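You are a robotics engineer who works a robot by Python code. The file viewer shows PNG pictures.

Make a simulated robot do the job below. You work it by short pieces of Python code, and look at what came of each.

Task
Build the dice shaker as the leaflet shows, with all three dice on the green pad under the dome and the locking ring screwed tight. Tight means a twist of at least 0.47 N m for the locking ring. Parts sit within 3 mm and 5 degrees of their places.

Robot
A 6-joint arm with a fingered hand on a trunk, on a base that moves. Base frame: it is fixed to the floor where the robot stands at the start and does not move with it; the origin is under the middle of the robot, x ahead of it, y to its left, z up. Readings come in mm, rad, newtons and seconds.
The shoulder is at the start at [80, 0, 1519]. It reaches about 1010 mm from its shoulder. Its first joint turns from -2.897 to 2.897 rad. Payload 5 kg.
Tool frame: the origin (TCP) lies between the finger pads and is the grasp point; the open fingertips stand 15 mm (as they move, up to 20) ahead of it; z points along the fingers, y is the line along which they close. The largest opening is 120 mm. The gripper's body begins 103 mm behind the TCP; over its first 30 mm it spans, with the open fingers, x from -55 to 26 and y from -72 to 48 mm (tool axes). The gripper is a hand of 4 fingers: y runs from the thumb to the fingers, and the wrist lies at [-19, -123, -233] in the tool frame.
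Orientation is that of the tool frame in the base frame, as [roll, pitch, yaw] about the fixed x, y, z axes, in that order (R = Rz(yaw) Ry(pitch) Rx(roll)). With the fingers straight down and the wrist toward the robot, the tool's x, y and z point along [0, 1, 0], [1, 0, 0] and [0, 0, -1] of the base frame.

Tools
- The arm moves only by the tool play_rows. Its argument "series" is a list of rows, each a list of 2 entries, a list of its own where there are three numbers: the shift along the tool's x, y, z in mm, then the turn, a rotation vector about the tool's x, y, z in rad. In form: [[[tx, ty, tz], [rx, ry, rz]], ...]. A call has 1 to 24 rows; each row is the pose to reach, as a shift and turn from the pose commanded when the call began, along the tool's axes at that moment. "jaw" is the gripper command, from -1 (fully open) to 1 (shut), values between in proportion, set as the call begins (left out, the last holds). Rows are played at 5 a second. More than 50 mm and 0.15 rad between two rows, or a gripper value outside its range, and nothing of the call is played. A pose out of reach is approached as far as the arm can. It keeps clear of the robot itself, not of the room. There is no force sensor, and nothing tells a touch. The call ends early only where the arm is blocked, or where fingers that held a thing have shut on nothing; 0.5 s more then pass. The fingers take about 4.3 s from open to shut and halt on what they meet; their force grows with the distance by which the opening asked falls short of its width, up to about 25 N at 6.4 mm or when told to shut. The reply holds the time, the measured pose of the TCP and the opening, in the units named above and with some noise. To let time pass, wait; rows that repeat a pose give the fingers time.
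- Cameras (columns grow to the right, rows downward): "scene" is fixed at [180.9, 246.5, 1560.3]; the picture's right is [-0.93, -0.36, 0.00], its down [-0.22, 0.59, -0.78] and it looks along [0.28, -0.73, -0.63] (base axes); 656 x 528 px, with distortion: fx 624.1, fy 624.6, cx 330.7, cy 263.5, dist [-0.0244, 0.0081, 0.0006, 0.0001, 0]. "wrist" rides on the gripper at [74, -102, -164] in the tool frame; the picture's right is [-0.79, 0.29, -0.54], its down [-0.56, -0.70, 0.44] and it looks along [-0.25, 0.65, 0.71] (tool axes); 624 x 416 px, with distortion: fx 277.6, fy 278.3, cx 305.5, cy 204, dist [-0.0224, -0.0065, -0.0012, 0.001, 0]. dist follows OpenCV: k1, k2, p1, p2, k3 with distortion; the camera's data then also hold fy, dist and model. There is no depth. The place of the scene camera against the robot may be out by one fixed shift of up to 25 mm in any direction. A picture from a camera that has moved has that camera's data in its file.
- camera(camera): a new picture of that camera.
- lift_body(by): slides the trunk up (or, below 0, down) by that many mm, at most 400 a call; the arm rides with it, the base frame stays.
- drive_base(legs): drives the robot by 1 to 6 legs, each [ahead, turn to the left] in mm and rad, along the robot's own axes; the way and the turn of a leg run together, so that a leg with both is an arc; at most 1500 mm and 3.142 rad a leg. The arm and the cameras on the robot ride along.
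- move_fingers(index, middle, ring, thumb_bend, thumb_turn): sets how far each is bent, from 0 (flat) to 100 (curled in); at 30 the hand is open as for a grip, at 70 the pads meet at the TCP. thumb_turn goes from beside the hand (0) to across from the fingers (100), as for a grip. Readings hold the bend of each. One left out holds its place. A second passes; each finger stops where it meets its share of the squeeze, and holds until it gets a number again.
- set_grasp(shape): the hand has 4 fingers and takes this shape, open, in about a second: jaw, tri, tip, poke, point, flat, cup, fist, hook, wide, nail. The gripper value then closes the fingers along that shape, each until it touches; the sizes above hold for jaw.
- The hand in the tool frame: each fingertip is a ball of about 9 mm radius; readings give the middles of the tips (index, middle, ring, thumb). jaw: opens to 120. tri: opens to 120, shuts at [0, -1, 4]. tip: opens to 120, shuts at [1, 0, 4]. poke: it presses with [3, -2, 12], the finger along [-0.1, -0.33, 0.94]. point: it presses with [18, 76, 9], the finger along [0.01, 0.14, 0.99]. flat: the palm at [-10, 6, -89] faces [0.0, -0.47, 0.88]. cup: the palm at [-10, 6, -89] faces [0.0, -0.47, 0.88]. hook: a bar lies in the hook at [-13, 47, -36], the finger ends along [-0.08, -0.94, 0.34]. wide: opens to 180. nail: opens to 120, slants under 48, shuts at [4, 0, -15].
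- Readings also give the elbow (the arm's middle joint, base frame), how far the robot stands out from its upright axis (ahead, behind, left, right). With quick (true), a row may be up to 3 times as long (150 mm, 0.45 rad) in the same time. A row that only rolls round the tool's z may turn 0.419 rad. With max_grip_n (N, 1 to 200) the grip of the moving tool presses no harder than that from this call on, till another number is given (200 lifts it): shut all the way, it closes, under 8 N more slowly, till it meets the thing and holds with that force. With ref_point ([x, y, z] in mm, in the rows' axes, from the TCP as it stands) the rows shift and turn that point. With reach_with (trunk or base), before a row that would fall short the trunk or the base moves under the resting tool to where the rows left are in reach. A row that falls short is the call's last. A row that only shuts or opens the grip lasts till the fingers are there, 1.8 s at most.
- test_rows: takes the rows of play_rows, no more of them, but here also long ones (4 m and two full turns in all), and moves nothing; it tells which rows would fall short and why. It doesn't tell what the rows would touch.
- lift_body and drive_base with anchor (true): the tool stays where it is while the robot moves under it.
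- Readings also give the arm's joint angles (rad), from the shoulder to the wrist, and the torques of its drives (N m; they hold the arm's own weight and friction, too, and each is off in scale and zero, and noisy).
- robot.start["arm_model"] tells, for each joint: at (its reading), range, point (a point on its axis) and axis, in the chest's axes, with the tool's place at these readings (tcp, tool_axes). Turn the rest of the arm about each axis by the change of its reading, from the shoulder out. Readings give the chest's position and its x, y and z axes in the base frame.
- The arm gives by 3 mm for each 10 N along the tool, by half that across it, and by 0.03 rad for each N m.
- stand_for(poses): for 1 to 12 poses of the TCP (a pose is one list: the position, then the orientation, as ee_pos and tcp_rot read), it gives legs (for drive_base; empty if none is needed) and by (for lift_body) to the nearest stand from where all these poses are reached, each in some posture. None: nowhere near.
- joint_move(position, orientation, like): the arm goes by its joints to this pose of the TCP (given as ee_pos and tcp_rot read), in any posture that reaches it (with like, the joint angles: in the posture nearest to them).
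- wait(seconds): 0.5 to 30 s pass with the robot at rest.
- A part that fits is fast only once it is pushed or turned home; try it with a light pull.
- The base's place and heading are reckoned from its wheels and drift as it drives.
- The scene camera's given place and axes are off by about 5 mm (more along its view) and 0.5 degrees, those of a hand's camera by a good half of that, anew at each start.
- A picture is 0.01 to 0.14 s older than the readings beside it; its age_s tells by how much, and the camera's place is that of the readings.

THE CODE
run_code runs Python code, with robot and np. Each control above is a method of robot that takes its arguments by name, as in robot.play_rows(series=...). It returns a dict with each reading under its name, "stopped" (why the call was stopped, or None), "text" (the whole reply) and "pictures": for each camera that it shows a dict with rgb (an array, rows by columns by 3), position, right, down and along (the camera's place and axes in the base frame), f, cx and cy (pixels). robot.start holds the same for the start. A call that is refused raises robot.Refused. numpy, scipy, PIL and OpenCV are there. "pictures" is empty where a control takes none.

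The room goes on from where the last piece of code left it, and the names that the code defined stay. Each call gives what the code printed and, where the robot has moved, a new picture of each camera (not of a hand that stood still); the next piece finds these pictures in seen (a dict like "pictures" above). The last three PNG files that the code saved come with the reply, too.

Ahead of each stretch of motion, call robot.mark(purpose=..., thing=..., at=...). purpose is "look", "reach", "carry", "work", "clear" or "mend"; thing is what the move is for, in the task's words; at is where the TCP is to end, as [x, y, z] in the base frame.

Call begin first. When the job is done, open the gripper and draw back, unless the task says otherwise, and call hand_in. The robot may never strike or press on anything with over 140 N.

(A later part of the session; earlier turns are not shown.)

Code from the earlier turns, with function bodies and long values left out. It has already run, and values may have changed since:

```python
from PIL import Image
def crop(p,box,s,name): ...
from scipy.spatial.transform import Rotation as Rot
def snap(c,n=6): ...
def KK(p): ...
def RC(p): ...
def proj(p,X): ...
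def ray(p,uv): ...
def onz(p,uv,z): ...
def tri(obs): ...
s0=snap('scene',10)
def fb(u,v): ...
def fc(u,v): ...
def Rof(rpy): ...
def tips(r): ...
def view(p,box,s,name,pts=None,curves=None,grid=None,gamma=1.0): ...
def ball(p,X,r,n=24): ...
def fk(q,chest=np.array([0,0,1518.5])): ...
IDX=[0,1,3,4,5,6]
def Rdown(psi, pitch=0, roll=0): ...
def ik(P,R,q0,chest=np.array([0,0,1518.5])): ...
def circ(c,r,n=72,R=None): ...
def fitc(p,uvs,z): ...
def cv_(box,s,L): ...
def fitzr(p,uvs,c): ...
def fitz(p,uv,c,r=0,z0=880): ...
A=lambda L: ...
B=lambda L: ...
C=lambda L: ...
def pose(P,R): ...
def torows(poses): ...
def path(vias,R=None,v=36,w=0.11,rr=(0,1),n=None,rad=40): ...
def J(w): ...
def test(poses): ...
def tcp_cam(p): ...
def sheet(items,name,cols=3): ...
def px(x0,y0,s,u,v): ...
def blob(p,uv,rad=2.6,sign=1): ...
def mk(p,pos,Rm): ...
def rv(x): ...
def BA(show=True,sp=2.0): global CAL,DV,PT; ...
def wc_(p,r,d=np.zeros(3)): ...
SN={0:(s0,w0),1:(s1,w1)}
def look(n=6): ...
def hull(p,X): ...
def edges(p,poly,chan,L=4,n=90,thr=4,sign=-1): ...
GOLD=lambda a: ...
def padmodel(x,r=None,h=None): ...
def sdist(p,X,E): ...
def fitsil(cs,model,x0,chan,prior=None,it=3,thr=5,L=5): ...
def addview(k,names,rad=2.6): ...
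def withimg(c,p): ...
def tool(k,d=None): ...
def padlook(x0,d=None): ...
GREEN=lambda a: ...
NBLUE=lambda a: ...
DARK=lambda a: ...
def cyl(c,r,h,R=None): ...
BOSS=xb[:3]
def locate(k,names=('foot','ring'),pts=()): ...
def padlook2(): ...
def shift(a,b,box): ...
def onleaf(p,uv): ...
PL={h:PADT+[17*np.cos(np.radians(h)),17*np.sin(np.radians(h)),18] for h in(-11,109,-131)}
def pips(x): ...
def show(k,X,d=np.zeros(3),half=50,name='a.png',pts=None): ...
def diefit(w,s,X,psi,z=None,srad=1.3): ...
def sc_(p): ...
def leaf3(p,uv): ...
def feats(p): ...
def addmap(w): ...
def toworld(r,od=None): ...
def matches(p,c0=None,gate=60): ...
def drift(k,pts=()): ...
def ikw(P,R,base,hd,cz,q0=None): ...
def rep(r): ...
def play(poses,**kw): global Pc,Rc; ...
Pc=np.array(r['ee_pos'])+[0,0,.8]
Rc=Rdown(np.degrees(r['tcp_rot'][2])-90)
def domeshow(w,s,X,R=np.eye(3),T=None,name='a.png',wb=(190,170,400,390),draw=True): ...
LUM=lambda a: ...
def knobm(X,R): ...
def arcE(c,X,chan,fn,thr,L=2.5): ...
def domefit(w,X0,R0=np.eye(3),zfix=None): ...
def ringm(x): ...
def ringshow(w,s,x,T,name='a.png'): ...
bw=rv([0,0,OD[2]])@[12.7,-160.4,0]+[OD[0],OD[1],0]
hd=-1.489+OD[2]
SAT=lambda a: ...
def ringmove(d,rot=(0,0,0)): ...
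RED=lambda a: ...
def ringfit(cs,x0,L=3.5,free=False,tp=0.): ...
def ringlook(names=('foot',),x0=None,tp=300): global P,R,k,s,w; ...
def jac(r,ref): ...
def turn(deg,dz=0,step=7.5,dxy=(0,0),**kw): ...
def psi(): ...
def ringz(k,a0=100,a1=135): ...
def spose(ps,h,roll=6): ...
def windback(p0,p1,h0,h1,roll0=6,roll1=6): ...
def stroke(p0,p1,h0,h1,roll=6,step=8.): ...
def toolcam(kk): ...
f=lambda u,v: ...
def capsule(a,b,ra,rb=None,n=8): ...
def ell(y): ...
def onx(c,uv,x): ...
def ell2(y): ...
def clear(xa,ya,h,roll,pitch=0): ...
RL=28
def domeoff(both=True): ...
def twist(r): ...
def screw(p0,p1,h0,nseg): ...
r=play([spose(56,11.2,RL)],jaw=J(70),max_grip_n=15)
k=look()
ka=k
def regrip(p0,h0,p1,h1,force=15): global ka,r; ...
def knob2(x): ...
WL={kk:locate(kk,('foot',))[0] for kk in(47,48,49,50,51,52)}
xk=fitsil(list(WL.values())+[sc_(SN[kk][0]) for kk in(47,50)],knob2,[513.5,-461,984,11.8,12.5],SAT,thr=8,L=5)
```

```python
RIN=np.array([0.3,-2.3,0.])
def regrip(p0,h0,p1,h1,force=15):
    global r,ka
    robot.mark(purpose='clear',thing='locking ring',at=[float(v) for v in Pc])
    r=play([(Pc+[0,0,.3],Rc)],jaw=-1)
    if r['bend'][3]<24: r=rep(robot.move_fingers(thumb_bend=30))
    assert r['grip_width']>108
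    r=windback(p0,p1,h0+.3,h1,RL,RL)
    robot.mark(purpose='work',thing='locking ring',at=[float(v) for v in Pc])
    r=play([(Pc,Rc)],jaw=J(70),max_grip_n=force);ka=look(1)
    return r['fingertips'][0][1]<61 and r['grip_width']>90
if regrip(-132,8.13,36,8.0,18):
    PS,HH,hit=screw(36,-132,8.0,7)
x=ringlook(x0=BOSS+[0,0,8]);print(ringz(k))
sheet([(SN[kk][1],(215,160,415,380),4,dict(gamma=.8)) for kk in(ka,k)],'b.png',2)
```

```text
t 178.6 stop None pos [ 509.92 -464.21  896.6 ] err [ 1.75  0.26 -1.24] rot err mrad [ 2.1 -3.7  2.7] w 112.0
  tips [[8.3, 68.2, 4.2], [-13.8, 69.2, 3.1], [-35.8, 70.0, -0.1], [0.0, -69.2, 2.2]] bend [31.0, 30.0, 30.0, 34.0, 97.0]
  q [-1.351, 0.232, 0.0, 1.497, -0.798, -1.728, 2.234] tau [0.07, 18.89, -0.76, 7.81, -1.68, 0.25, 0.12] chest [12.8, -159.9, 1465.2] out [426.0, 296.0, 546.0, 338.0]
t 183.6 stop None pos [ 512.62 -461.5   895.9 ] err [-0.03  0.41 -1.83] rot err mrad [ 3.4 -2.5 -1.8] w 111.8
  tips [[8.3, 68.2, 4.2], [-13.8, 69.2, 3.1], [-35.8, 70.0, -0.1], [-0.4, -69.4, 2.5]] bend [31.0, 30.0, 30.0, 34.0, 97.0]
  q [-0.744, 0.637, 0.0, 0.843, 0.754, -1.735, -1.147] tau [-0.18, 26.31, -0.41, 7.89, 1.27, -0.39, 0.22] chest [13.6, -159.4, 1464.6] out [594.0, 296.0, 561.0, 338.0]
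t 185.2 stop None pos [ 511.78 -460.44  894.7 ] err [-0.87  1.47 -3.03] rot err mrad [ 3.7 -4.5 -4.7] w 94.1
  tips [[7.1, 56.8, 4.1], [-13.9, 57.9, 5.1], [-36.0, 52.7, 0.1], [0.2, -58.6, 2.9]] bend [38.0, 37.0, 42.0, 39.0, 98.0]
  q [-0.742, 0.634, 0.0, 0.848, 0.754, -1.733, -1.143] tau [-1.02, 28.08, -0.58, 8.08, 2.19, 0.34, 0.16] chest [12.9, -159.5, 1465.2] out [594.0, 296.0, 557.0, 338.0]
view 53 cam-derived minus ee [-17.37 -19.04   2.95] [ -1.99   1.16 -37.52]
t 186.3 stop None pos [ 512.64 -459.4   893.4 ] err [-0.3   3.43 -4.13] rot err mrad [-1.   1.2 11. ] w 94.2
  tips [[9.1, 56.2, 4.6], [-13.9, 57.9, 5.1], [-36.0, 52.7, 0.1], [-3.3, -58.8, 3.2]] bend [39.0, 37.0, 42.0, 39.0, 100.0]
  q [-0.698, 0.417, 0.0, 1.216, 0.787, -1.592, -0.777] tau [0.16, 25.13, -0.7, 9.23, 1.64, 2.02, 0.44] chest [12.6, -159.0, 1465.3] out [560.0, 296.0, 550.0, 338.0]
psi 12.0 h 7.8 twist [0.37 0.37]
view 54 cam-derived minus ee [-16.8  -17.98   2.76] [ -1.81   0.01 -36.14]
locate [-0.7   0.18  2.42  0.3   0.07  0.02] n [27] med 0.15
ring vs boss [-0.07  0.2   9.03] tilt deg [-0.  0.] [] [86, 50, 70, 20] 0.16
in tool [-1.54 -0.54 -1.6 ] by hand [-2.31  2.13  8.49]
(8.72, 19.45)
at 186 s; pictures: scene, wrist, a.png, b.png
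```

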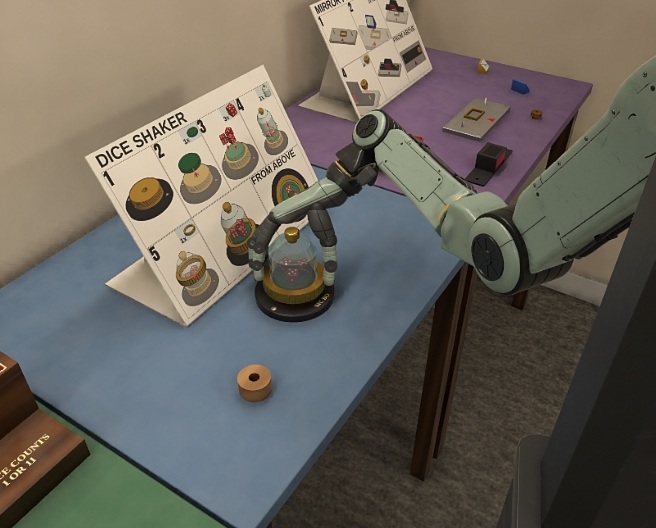

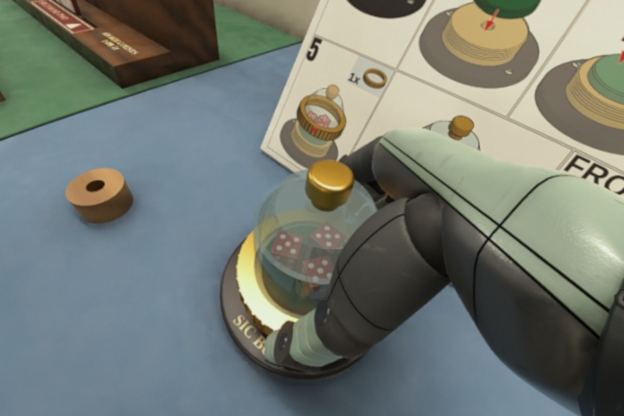

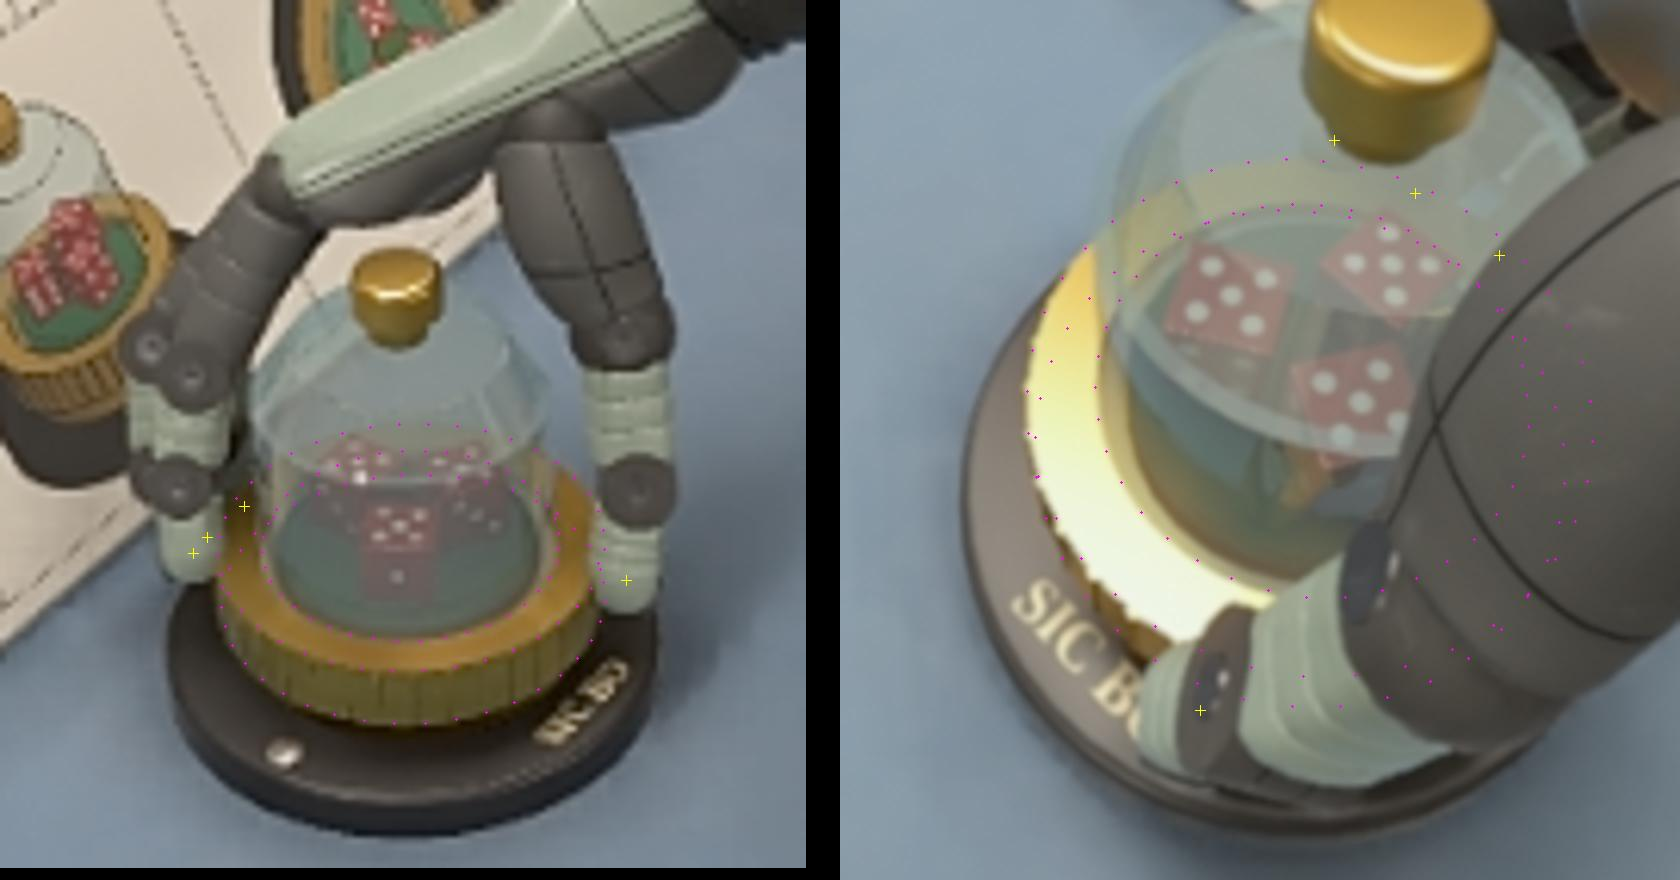

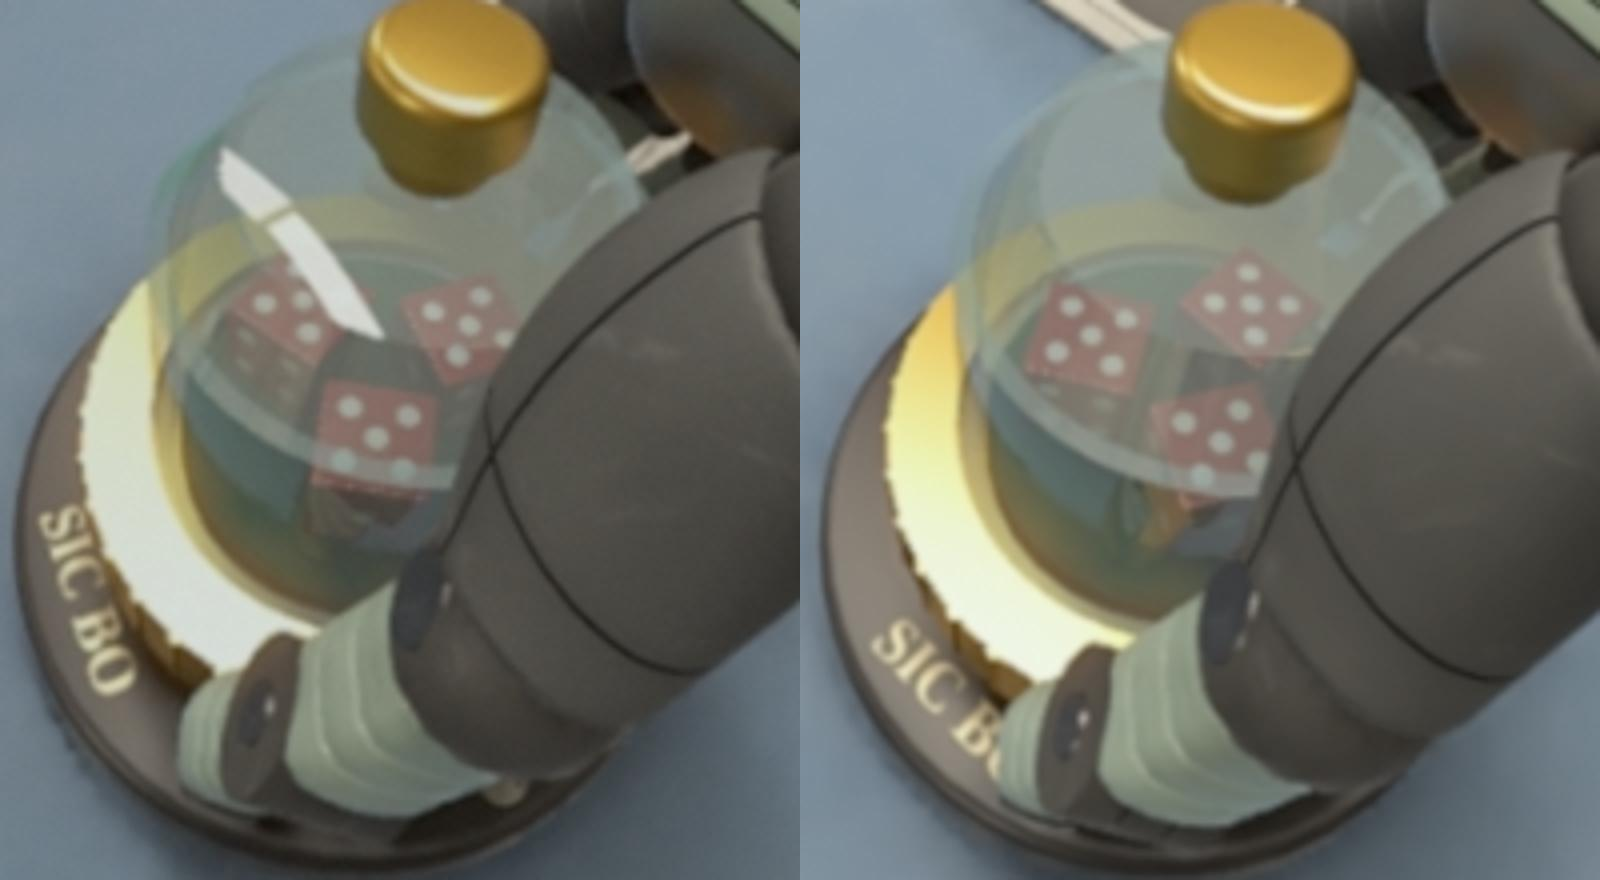

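```python
for i in range(3):
    PS-=5
    r=play([spose(PS+2.5,HH,RL),spose(PS,HH,RL)],jaw=J(60),max_grip_n=25);t=twist(r);print('psi',PS,'twist',np.round(t,2));look(1)
    if min(t)>.72 or max(t)>.95 or r['stopped']:break
x=ringlook(x0=BOSS+[0,0,8.6]);print(ringz(k))
sheet([(SN[kk][1],(225,230,325,380),4.2,dict(gamma=.8)) for kk in range(54,k)],'b.png',4)
```

```text
t 187.2 stop None pos [ 511.27 -460.05  895.5 ] err [-1.68  2.98 -2.03] rot err mrad [ 2.2  0.8 24.8] w 94.6
  tips [[9.1, 56.2, 4.6], [-15.2, 58.2, 6.3], [-36.0, 52.7, 0.1], [-1.7, -58.0, 3.5]] bend [38.0, 37.0, 42.0, 40.0, 99.0]
  q [-0.693, 0.382, 0.0, 1.272, 0.782, -1.559, -0.71] tau [0.94, 26.34, -0.82, 9.11, 1.59, 1.9, 0.56] chest [12.6, -159.2, 1465.2] out [552.0, 296.0, 547.0, 338.0]
psi 7.0 twist [0.54 0.83]
view 55 cam-derived minus ee [-15.19 -19.3    2.31] [ -0.99   1.18 -37.04]
t 188.0 stop None pos [ 511.19 -460.66  896.1 ] err [-1.75  2.58 -1.43] rot err mrad [ 2.4 -1.3 27. ] w 94.4
  tips [[10.2, 56.2, 4.8], [-15.0, 57.9, 4.6], [-36.0, 52.7, 0.1], [-1.7, -58.0, 3.5]] bend [38.0, 38.0, 42.0, 40.0, 99.0]
  q [-0.689, 0.34, 0.0, 1.337, 0.775, -1.517, -0.641] tau [1.4, 24.03, -0.59, 9.13, 1.26, 2.23, 0.77] chest [12.5, -159.2, 1465.3] out [541.0, 296.0, 545.0, 338.0]
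psi 2.0 twist [0.84 0.9 ]
view 56 cam-derived minus ee [-13.71 -18.88   2.77] [ -1.    -2.28 -38.75]
view 57 cam-derived minus ee [-13.71 -18.88   2.77] [ -1.    -2.28 -38.75]
locate [ 0.8   0.38  0.63  0.44 -0.04 -0.01] n [31] med 0.15
ring vs boss [0.14 0.25 8.94] tilt deg [-0.  0.] [] [91, 48, 70, 25] 0.15
in tool [-1.1   0.03 -0.22] by hand [-2.26  1.44  9.4 ]
(8.63, 19.44)
at 188 s; pictures: scene, wrist, a.png, b.png
```

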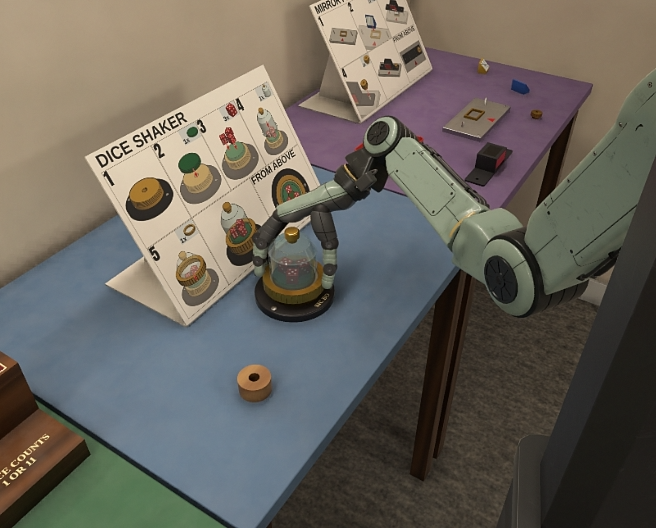

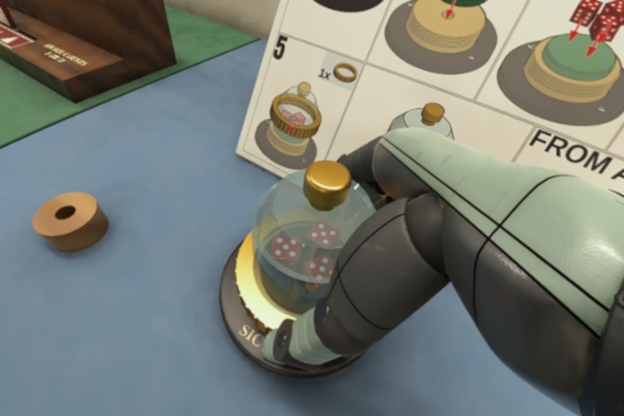

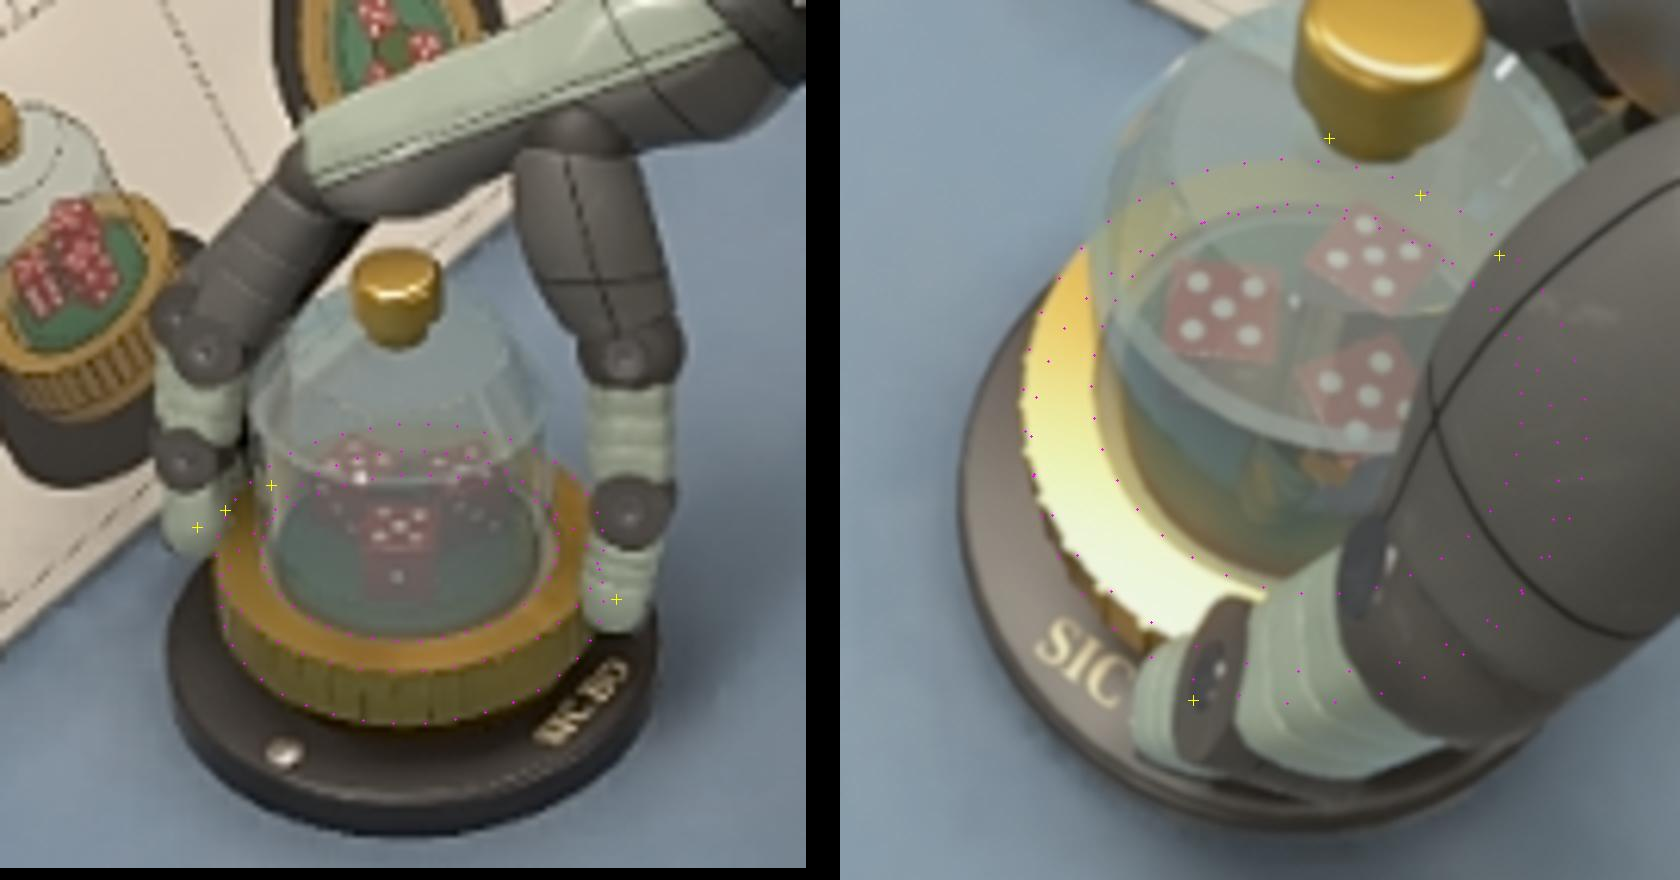

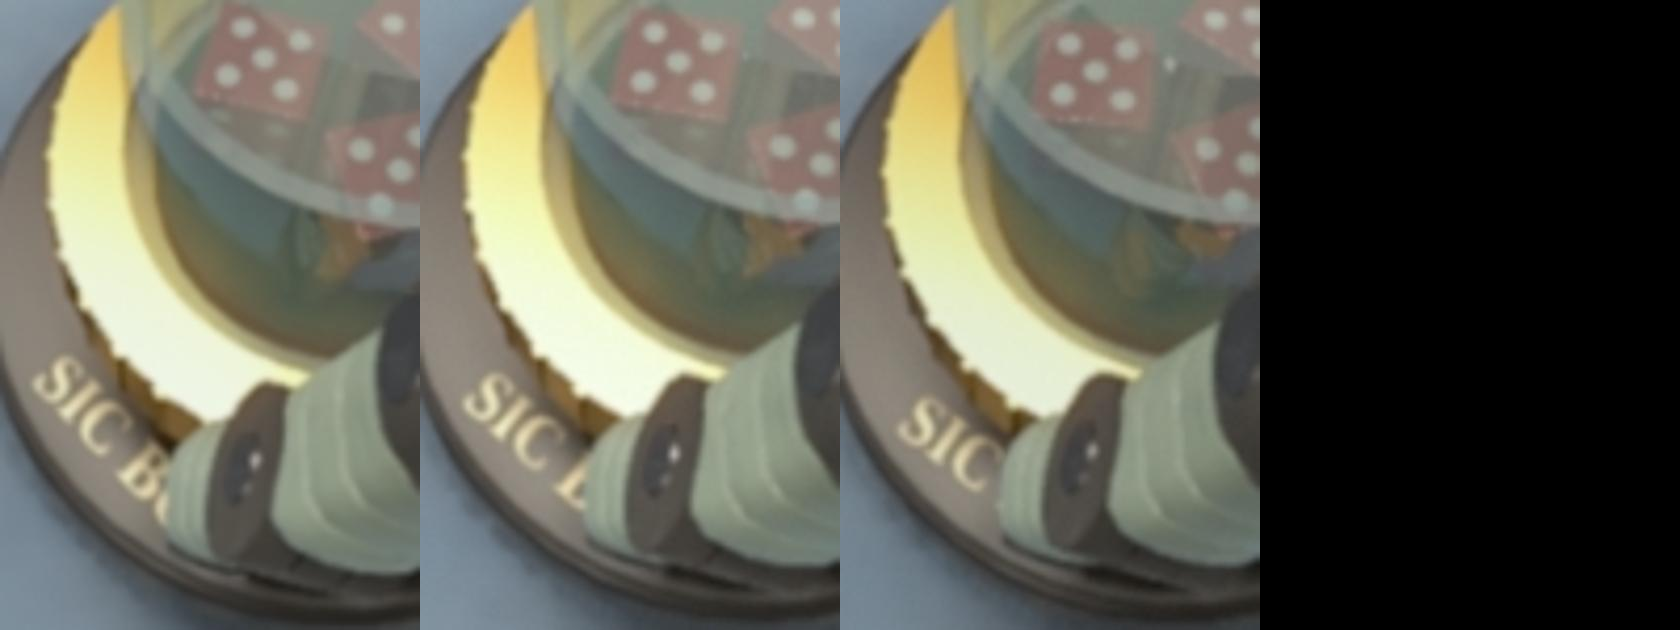

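```python
PS-=3
r=play([spose(PS,HH,RL)]);print('twist',np.round(twist(r),2))
fr=np.array([0.2,25.8,8.67,1.71,1.27,0.26])*.47+np.array([0.89,22.9,10.47,1.51,2.21,0.21])*.53
dt=np.array(r['joint torques'])[IDX]-fr;A_=jac(r,RIN);up=Rc.T@[0,0,1.]
B_=np.c_[A_[:,:3],A_[:,3:]@up];Wt=1/np.array([.4,.7,.4,.25,.25,.05]);print('force, twist',np.linalg.lstsq(B_*Wt[:,None],-dt*Wt,rcond=None)[0])
x=ringlook(x0=BOSS+[0,0,8.6]);print(ringz(k))
sheet([(SN[kk][1],(225,230,325,380),4.2,dict(gamma=.8)) for kk in (57,k)]+[(SN[kk][0],(255,275,335,315),5.2,dict(gamma=.6)) for kk in (57,k)],'b.png',4)
```

```text
t 188.7 stop None pos [ 512.14 -462.12  897.7 ] err [-0.79  1.24  0.17] rot err mrad [  4.3 -18.2  26.4] w 93.9
  tips [[8.9, 55.6, 4.7], [-15.4, 57.4, 5.0], [-36.0, 52.7, 0.1], [0.5, -57.8, 2.6]] bend [39.0, 38.0, 42.0, 40.0, 99.0]
  q [-0.684, 0.312, 0.0, 1.377, 0.78, -1.484, -0.604] tau [0.51, 22.03, -0.5, 8.09, 0.8, 1.96, 0.75] chest [11.6, -158.9, 1463.9] out [534.0, 296.0, 542.0, 338.0]
twist [0.81 0.88]
force, twist [ 0.66  0.04 -4.29  0.84]
view 58 cam-derived minus ee [-16.58 -17.02   2.32] [ -1.2  -1.  -37.8]
locate [-0.08  1.71 -0.68  0.33  0.2  -0.  ] n [35] med 0.2
ring vs boss [-0.08  0.25  9.  ] tilt deg [-0.  0.] [] [87, 49, 70, 38] 0.16
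in tool [-1.08 -0.22  0.03] by hand [-2.19  1.43  9.65]
(8.72, 19.45)
at 189 s; pictures: scene, wrist, a.png, b.png
```

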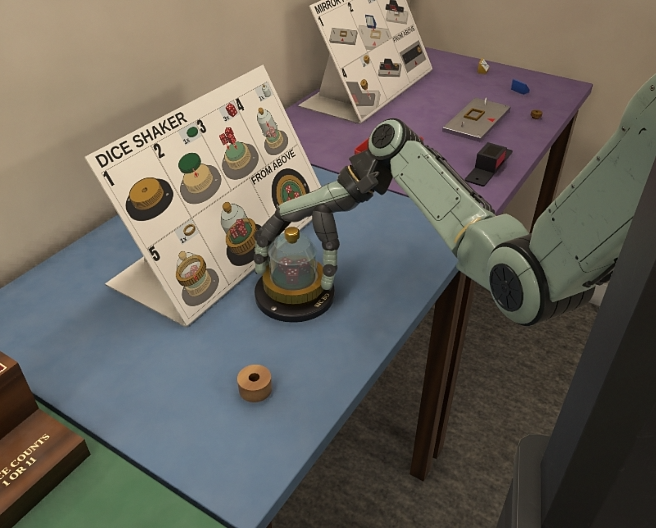

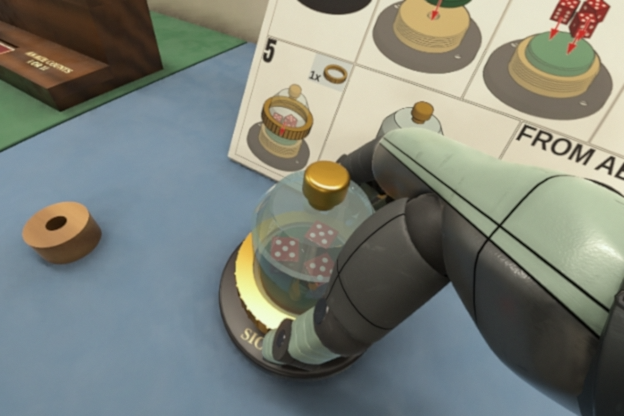

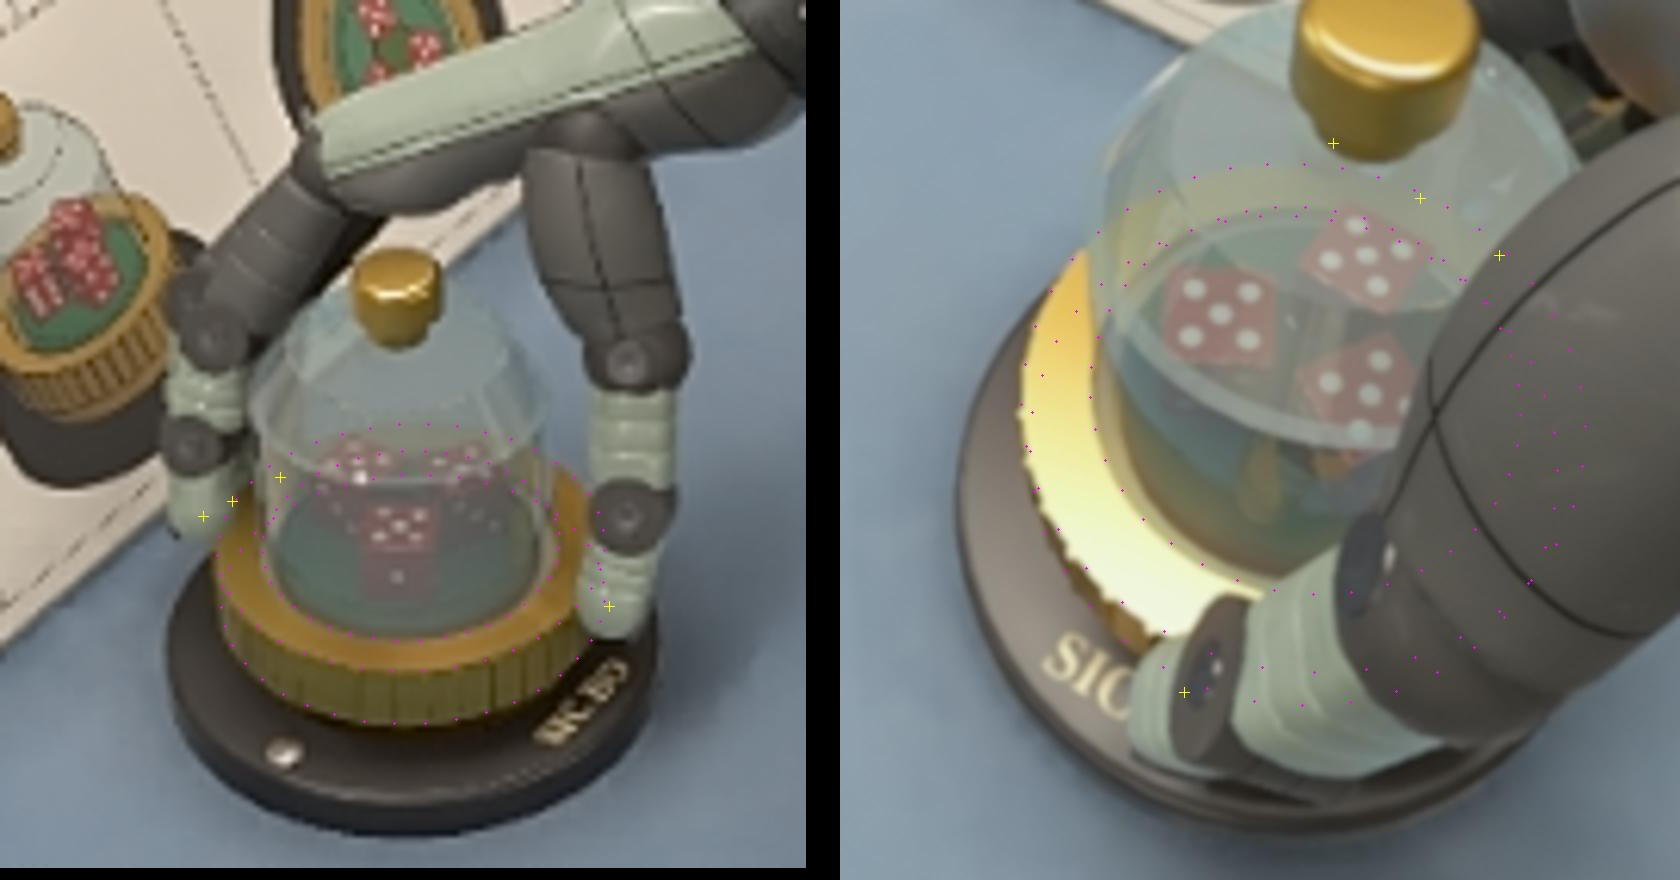

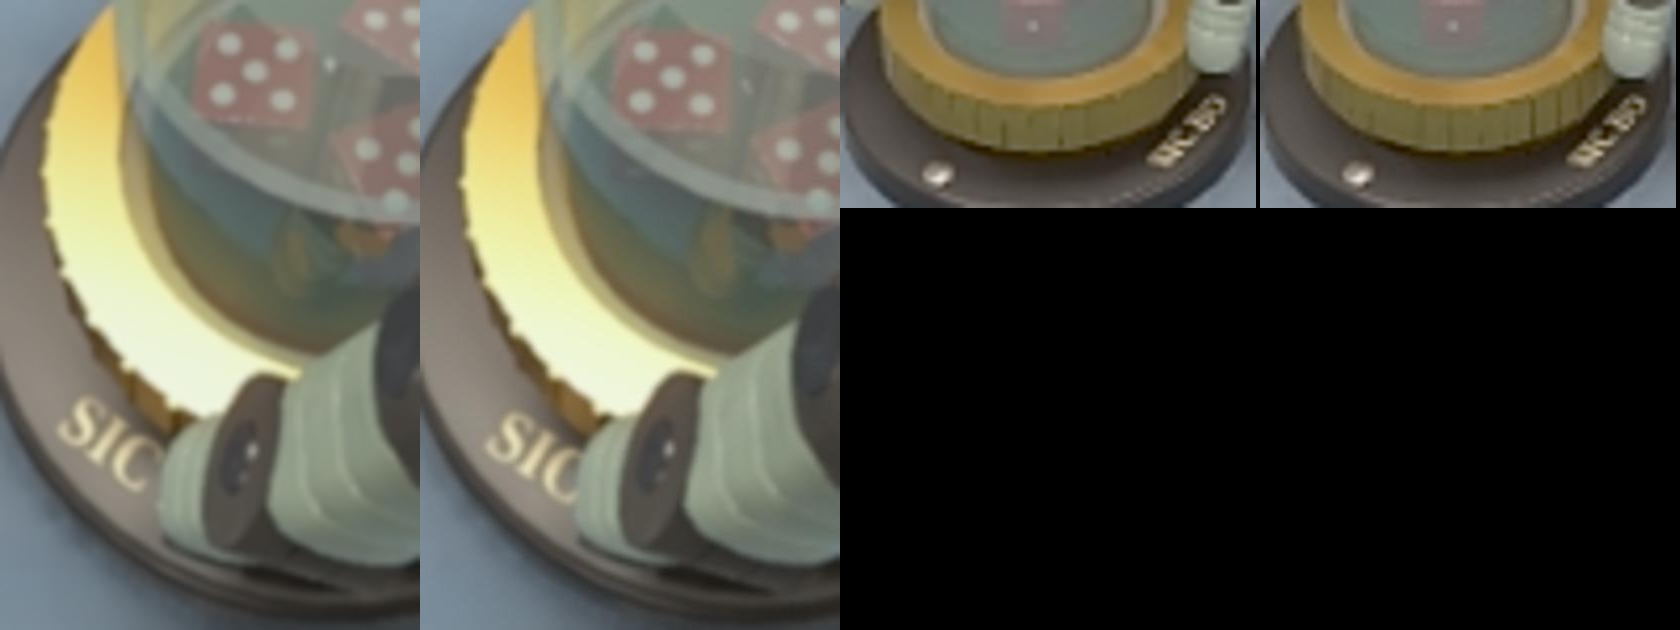

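```python
robot.mark(purpose='clear',thing='locking ring',at=[420,-500,1050])
r=play([(Pc+[0,0,.5],Rc)],jaw=-1)
if r['bend'][3]<24: r=rep(robot.move_fingers(thumb_bend=30))
if r['grip_width']>108:
    pp=path([(Pc[0],Pc[1],1035),(420,-500,1050)],Rdown(0),v=26,rad=30,rr=(.5,1))
    q,e=ikw(*pp[-1],bw,hd,1464.5);print(q,e)
    if e<.1: r=play(pp)
k=look(10);w,P,R=locate(k,('foot',));s=sc_(SN[k][0]);print(ringz(k))
x=ringfit([s,w],np.r_[BOSS+[0,0,8.7],0,0],tp=300)
print('knob',fitsil([s,w],lambda x:knobm(x,np.eye(3)),BOSS,SAT,thr=8,L=4)-BOSS)
c=proj(w,BOSS+[0,0,35])[0].astype(int)
sheet([(s,(240,215,350,330),7,dict(gamma=.8)),(w,(c[0]-75,max(0,c[1]-80),c[0]+75,max(0,c[1]-80)+157),5.1,dict(gamma=.9))],'a.png',2)
d=np.abs(s['f32']-s0['f32']).max(2);Image.fromarray(np.clip(d*4,0,255).astype(np.uint8)).save('b.png')
```

```text
t 190.8 stop None pos [ 514.16 -462.65  895.9 ] err [ 1.23  0.71 -2.13] rot err mrad [-0.7 -2.3 -4.1] w 113.8
  tips [[8.5, 69.7, 3.8], [-14.1, 68.0, 5.2], [-36.5, 69.7, 0.8], [-0.3, -70.1, 2.0]] bend [30.0, 30.0, 30.0, 34.0, 97.0]
  q [-0.689, 0.305, 0.0, 1.389, 0.759, -1.471, -0.571] tau [0.02, 21.43, -0.6, 8.51, 1.32, 0.58, 0.14] chest [12.2, -160.7, 1465.7] out [530.0, 296.0, 546.0, 338.0]
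[-0.65  0.2   0.    2.14  0.47 -1.83 -0.56] 3.7634204337855123e-13
t 194.0 stop None pos [ 419.54 -498.32 1046.  ] err [-0.46  1.68 -4.  ] rot err mrad [-1.  -1.6 -1.3] w 113.8
  tips [[8.5, 69.7, 3.8], [-14.1, 68.0, 5.2], [-36.5, 69.7, 0.8], [-0.3, -70.1, 2.0]] bend [30.0, 30.0, 30.0, 34.0, 97.0]
  q [-0.656, 0.195, 0.0, 2.14, 0.461, -1.822, -0.565] tau [-0.54, 17.47, -0.73, 7.06, 0.54, 1.18, 0.26] chest [12.2, -160.6, 1465.7] out [449.0, 296.0, 453.0, 338.0]
view 59 cam-derived minus ee [-15.51 -15.18   3.39] [ -2.33   2.81 -36.18]
locate [ 2.23 -0.62  0.4  -0.51 -0.77 -0.18] n [68] med 0.08
(8.83, 19.57)
ring vs boss [ 0.18 -0.01  8.97] tilt deg [-0. -0.] [] [105, 111, 76, 77] 0.17
fit [513.358, -462.044, 887.562] n [87, 90] med 0.43
knob [ 1.41 -0.45  0.09]
at 205 s; pictures: scene, wrist, a.png, b.png
```

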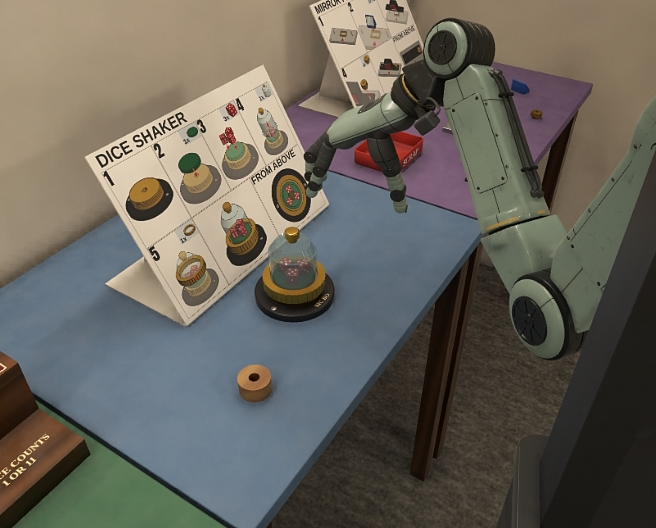

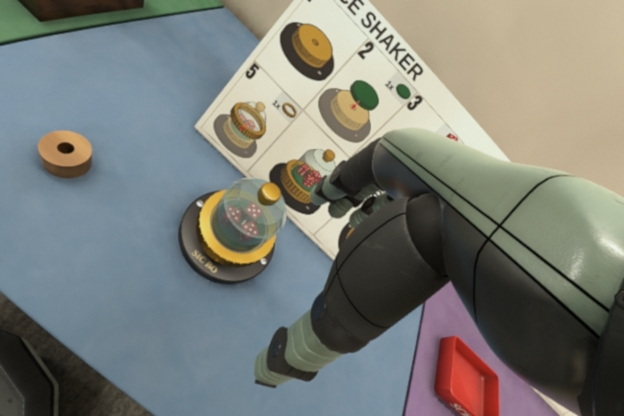

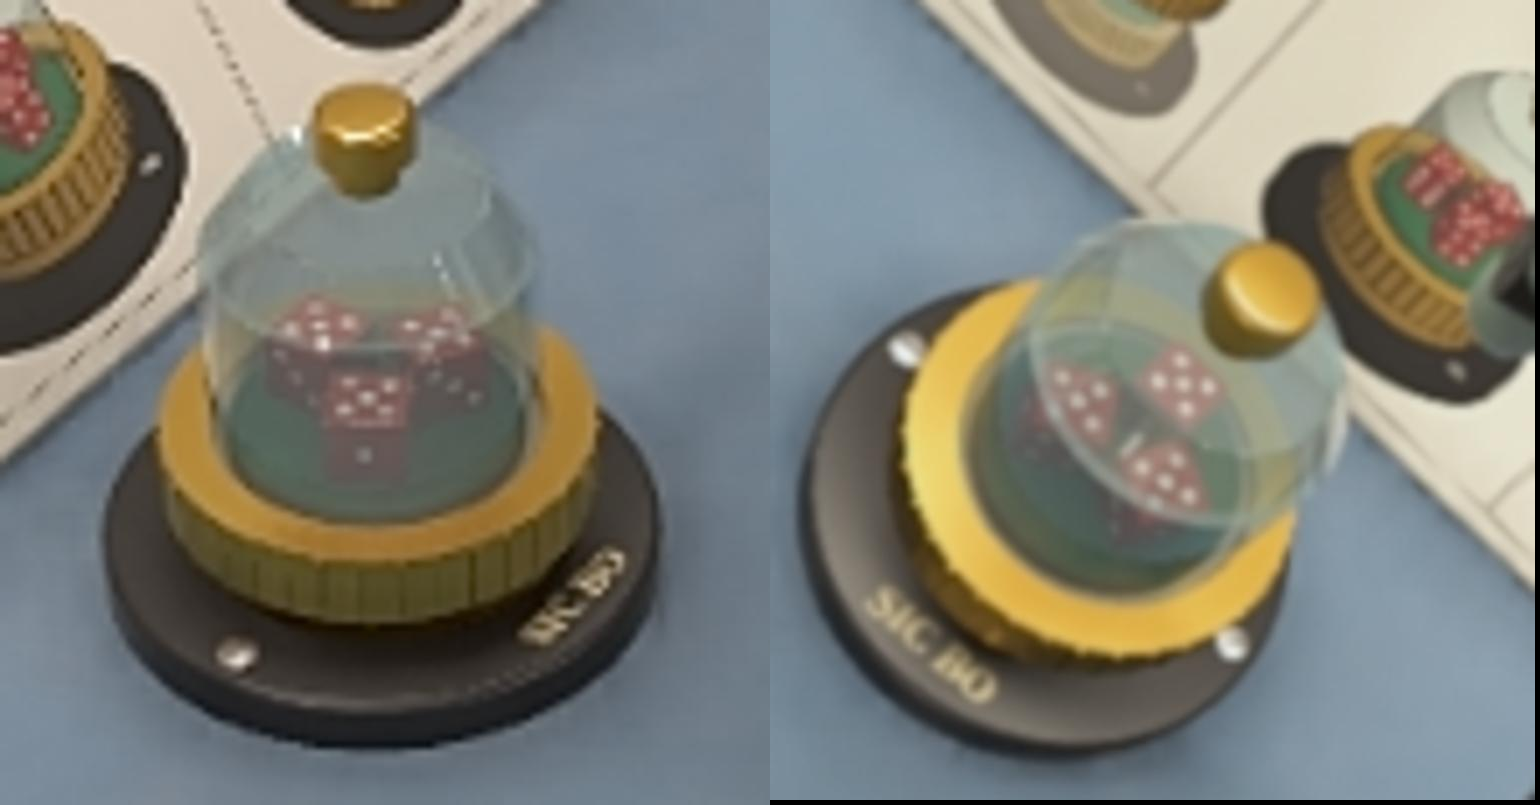

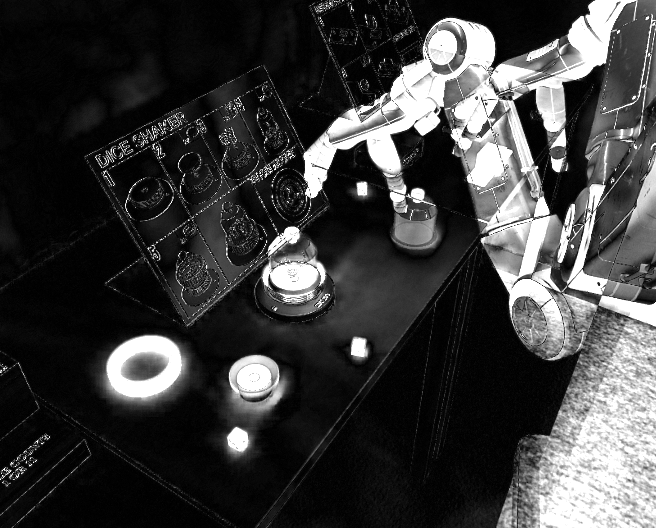

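Request:
hand_in()

```text
Handed in.
```

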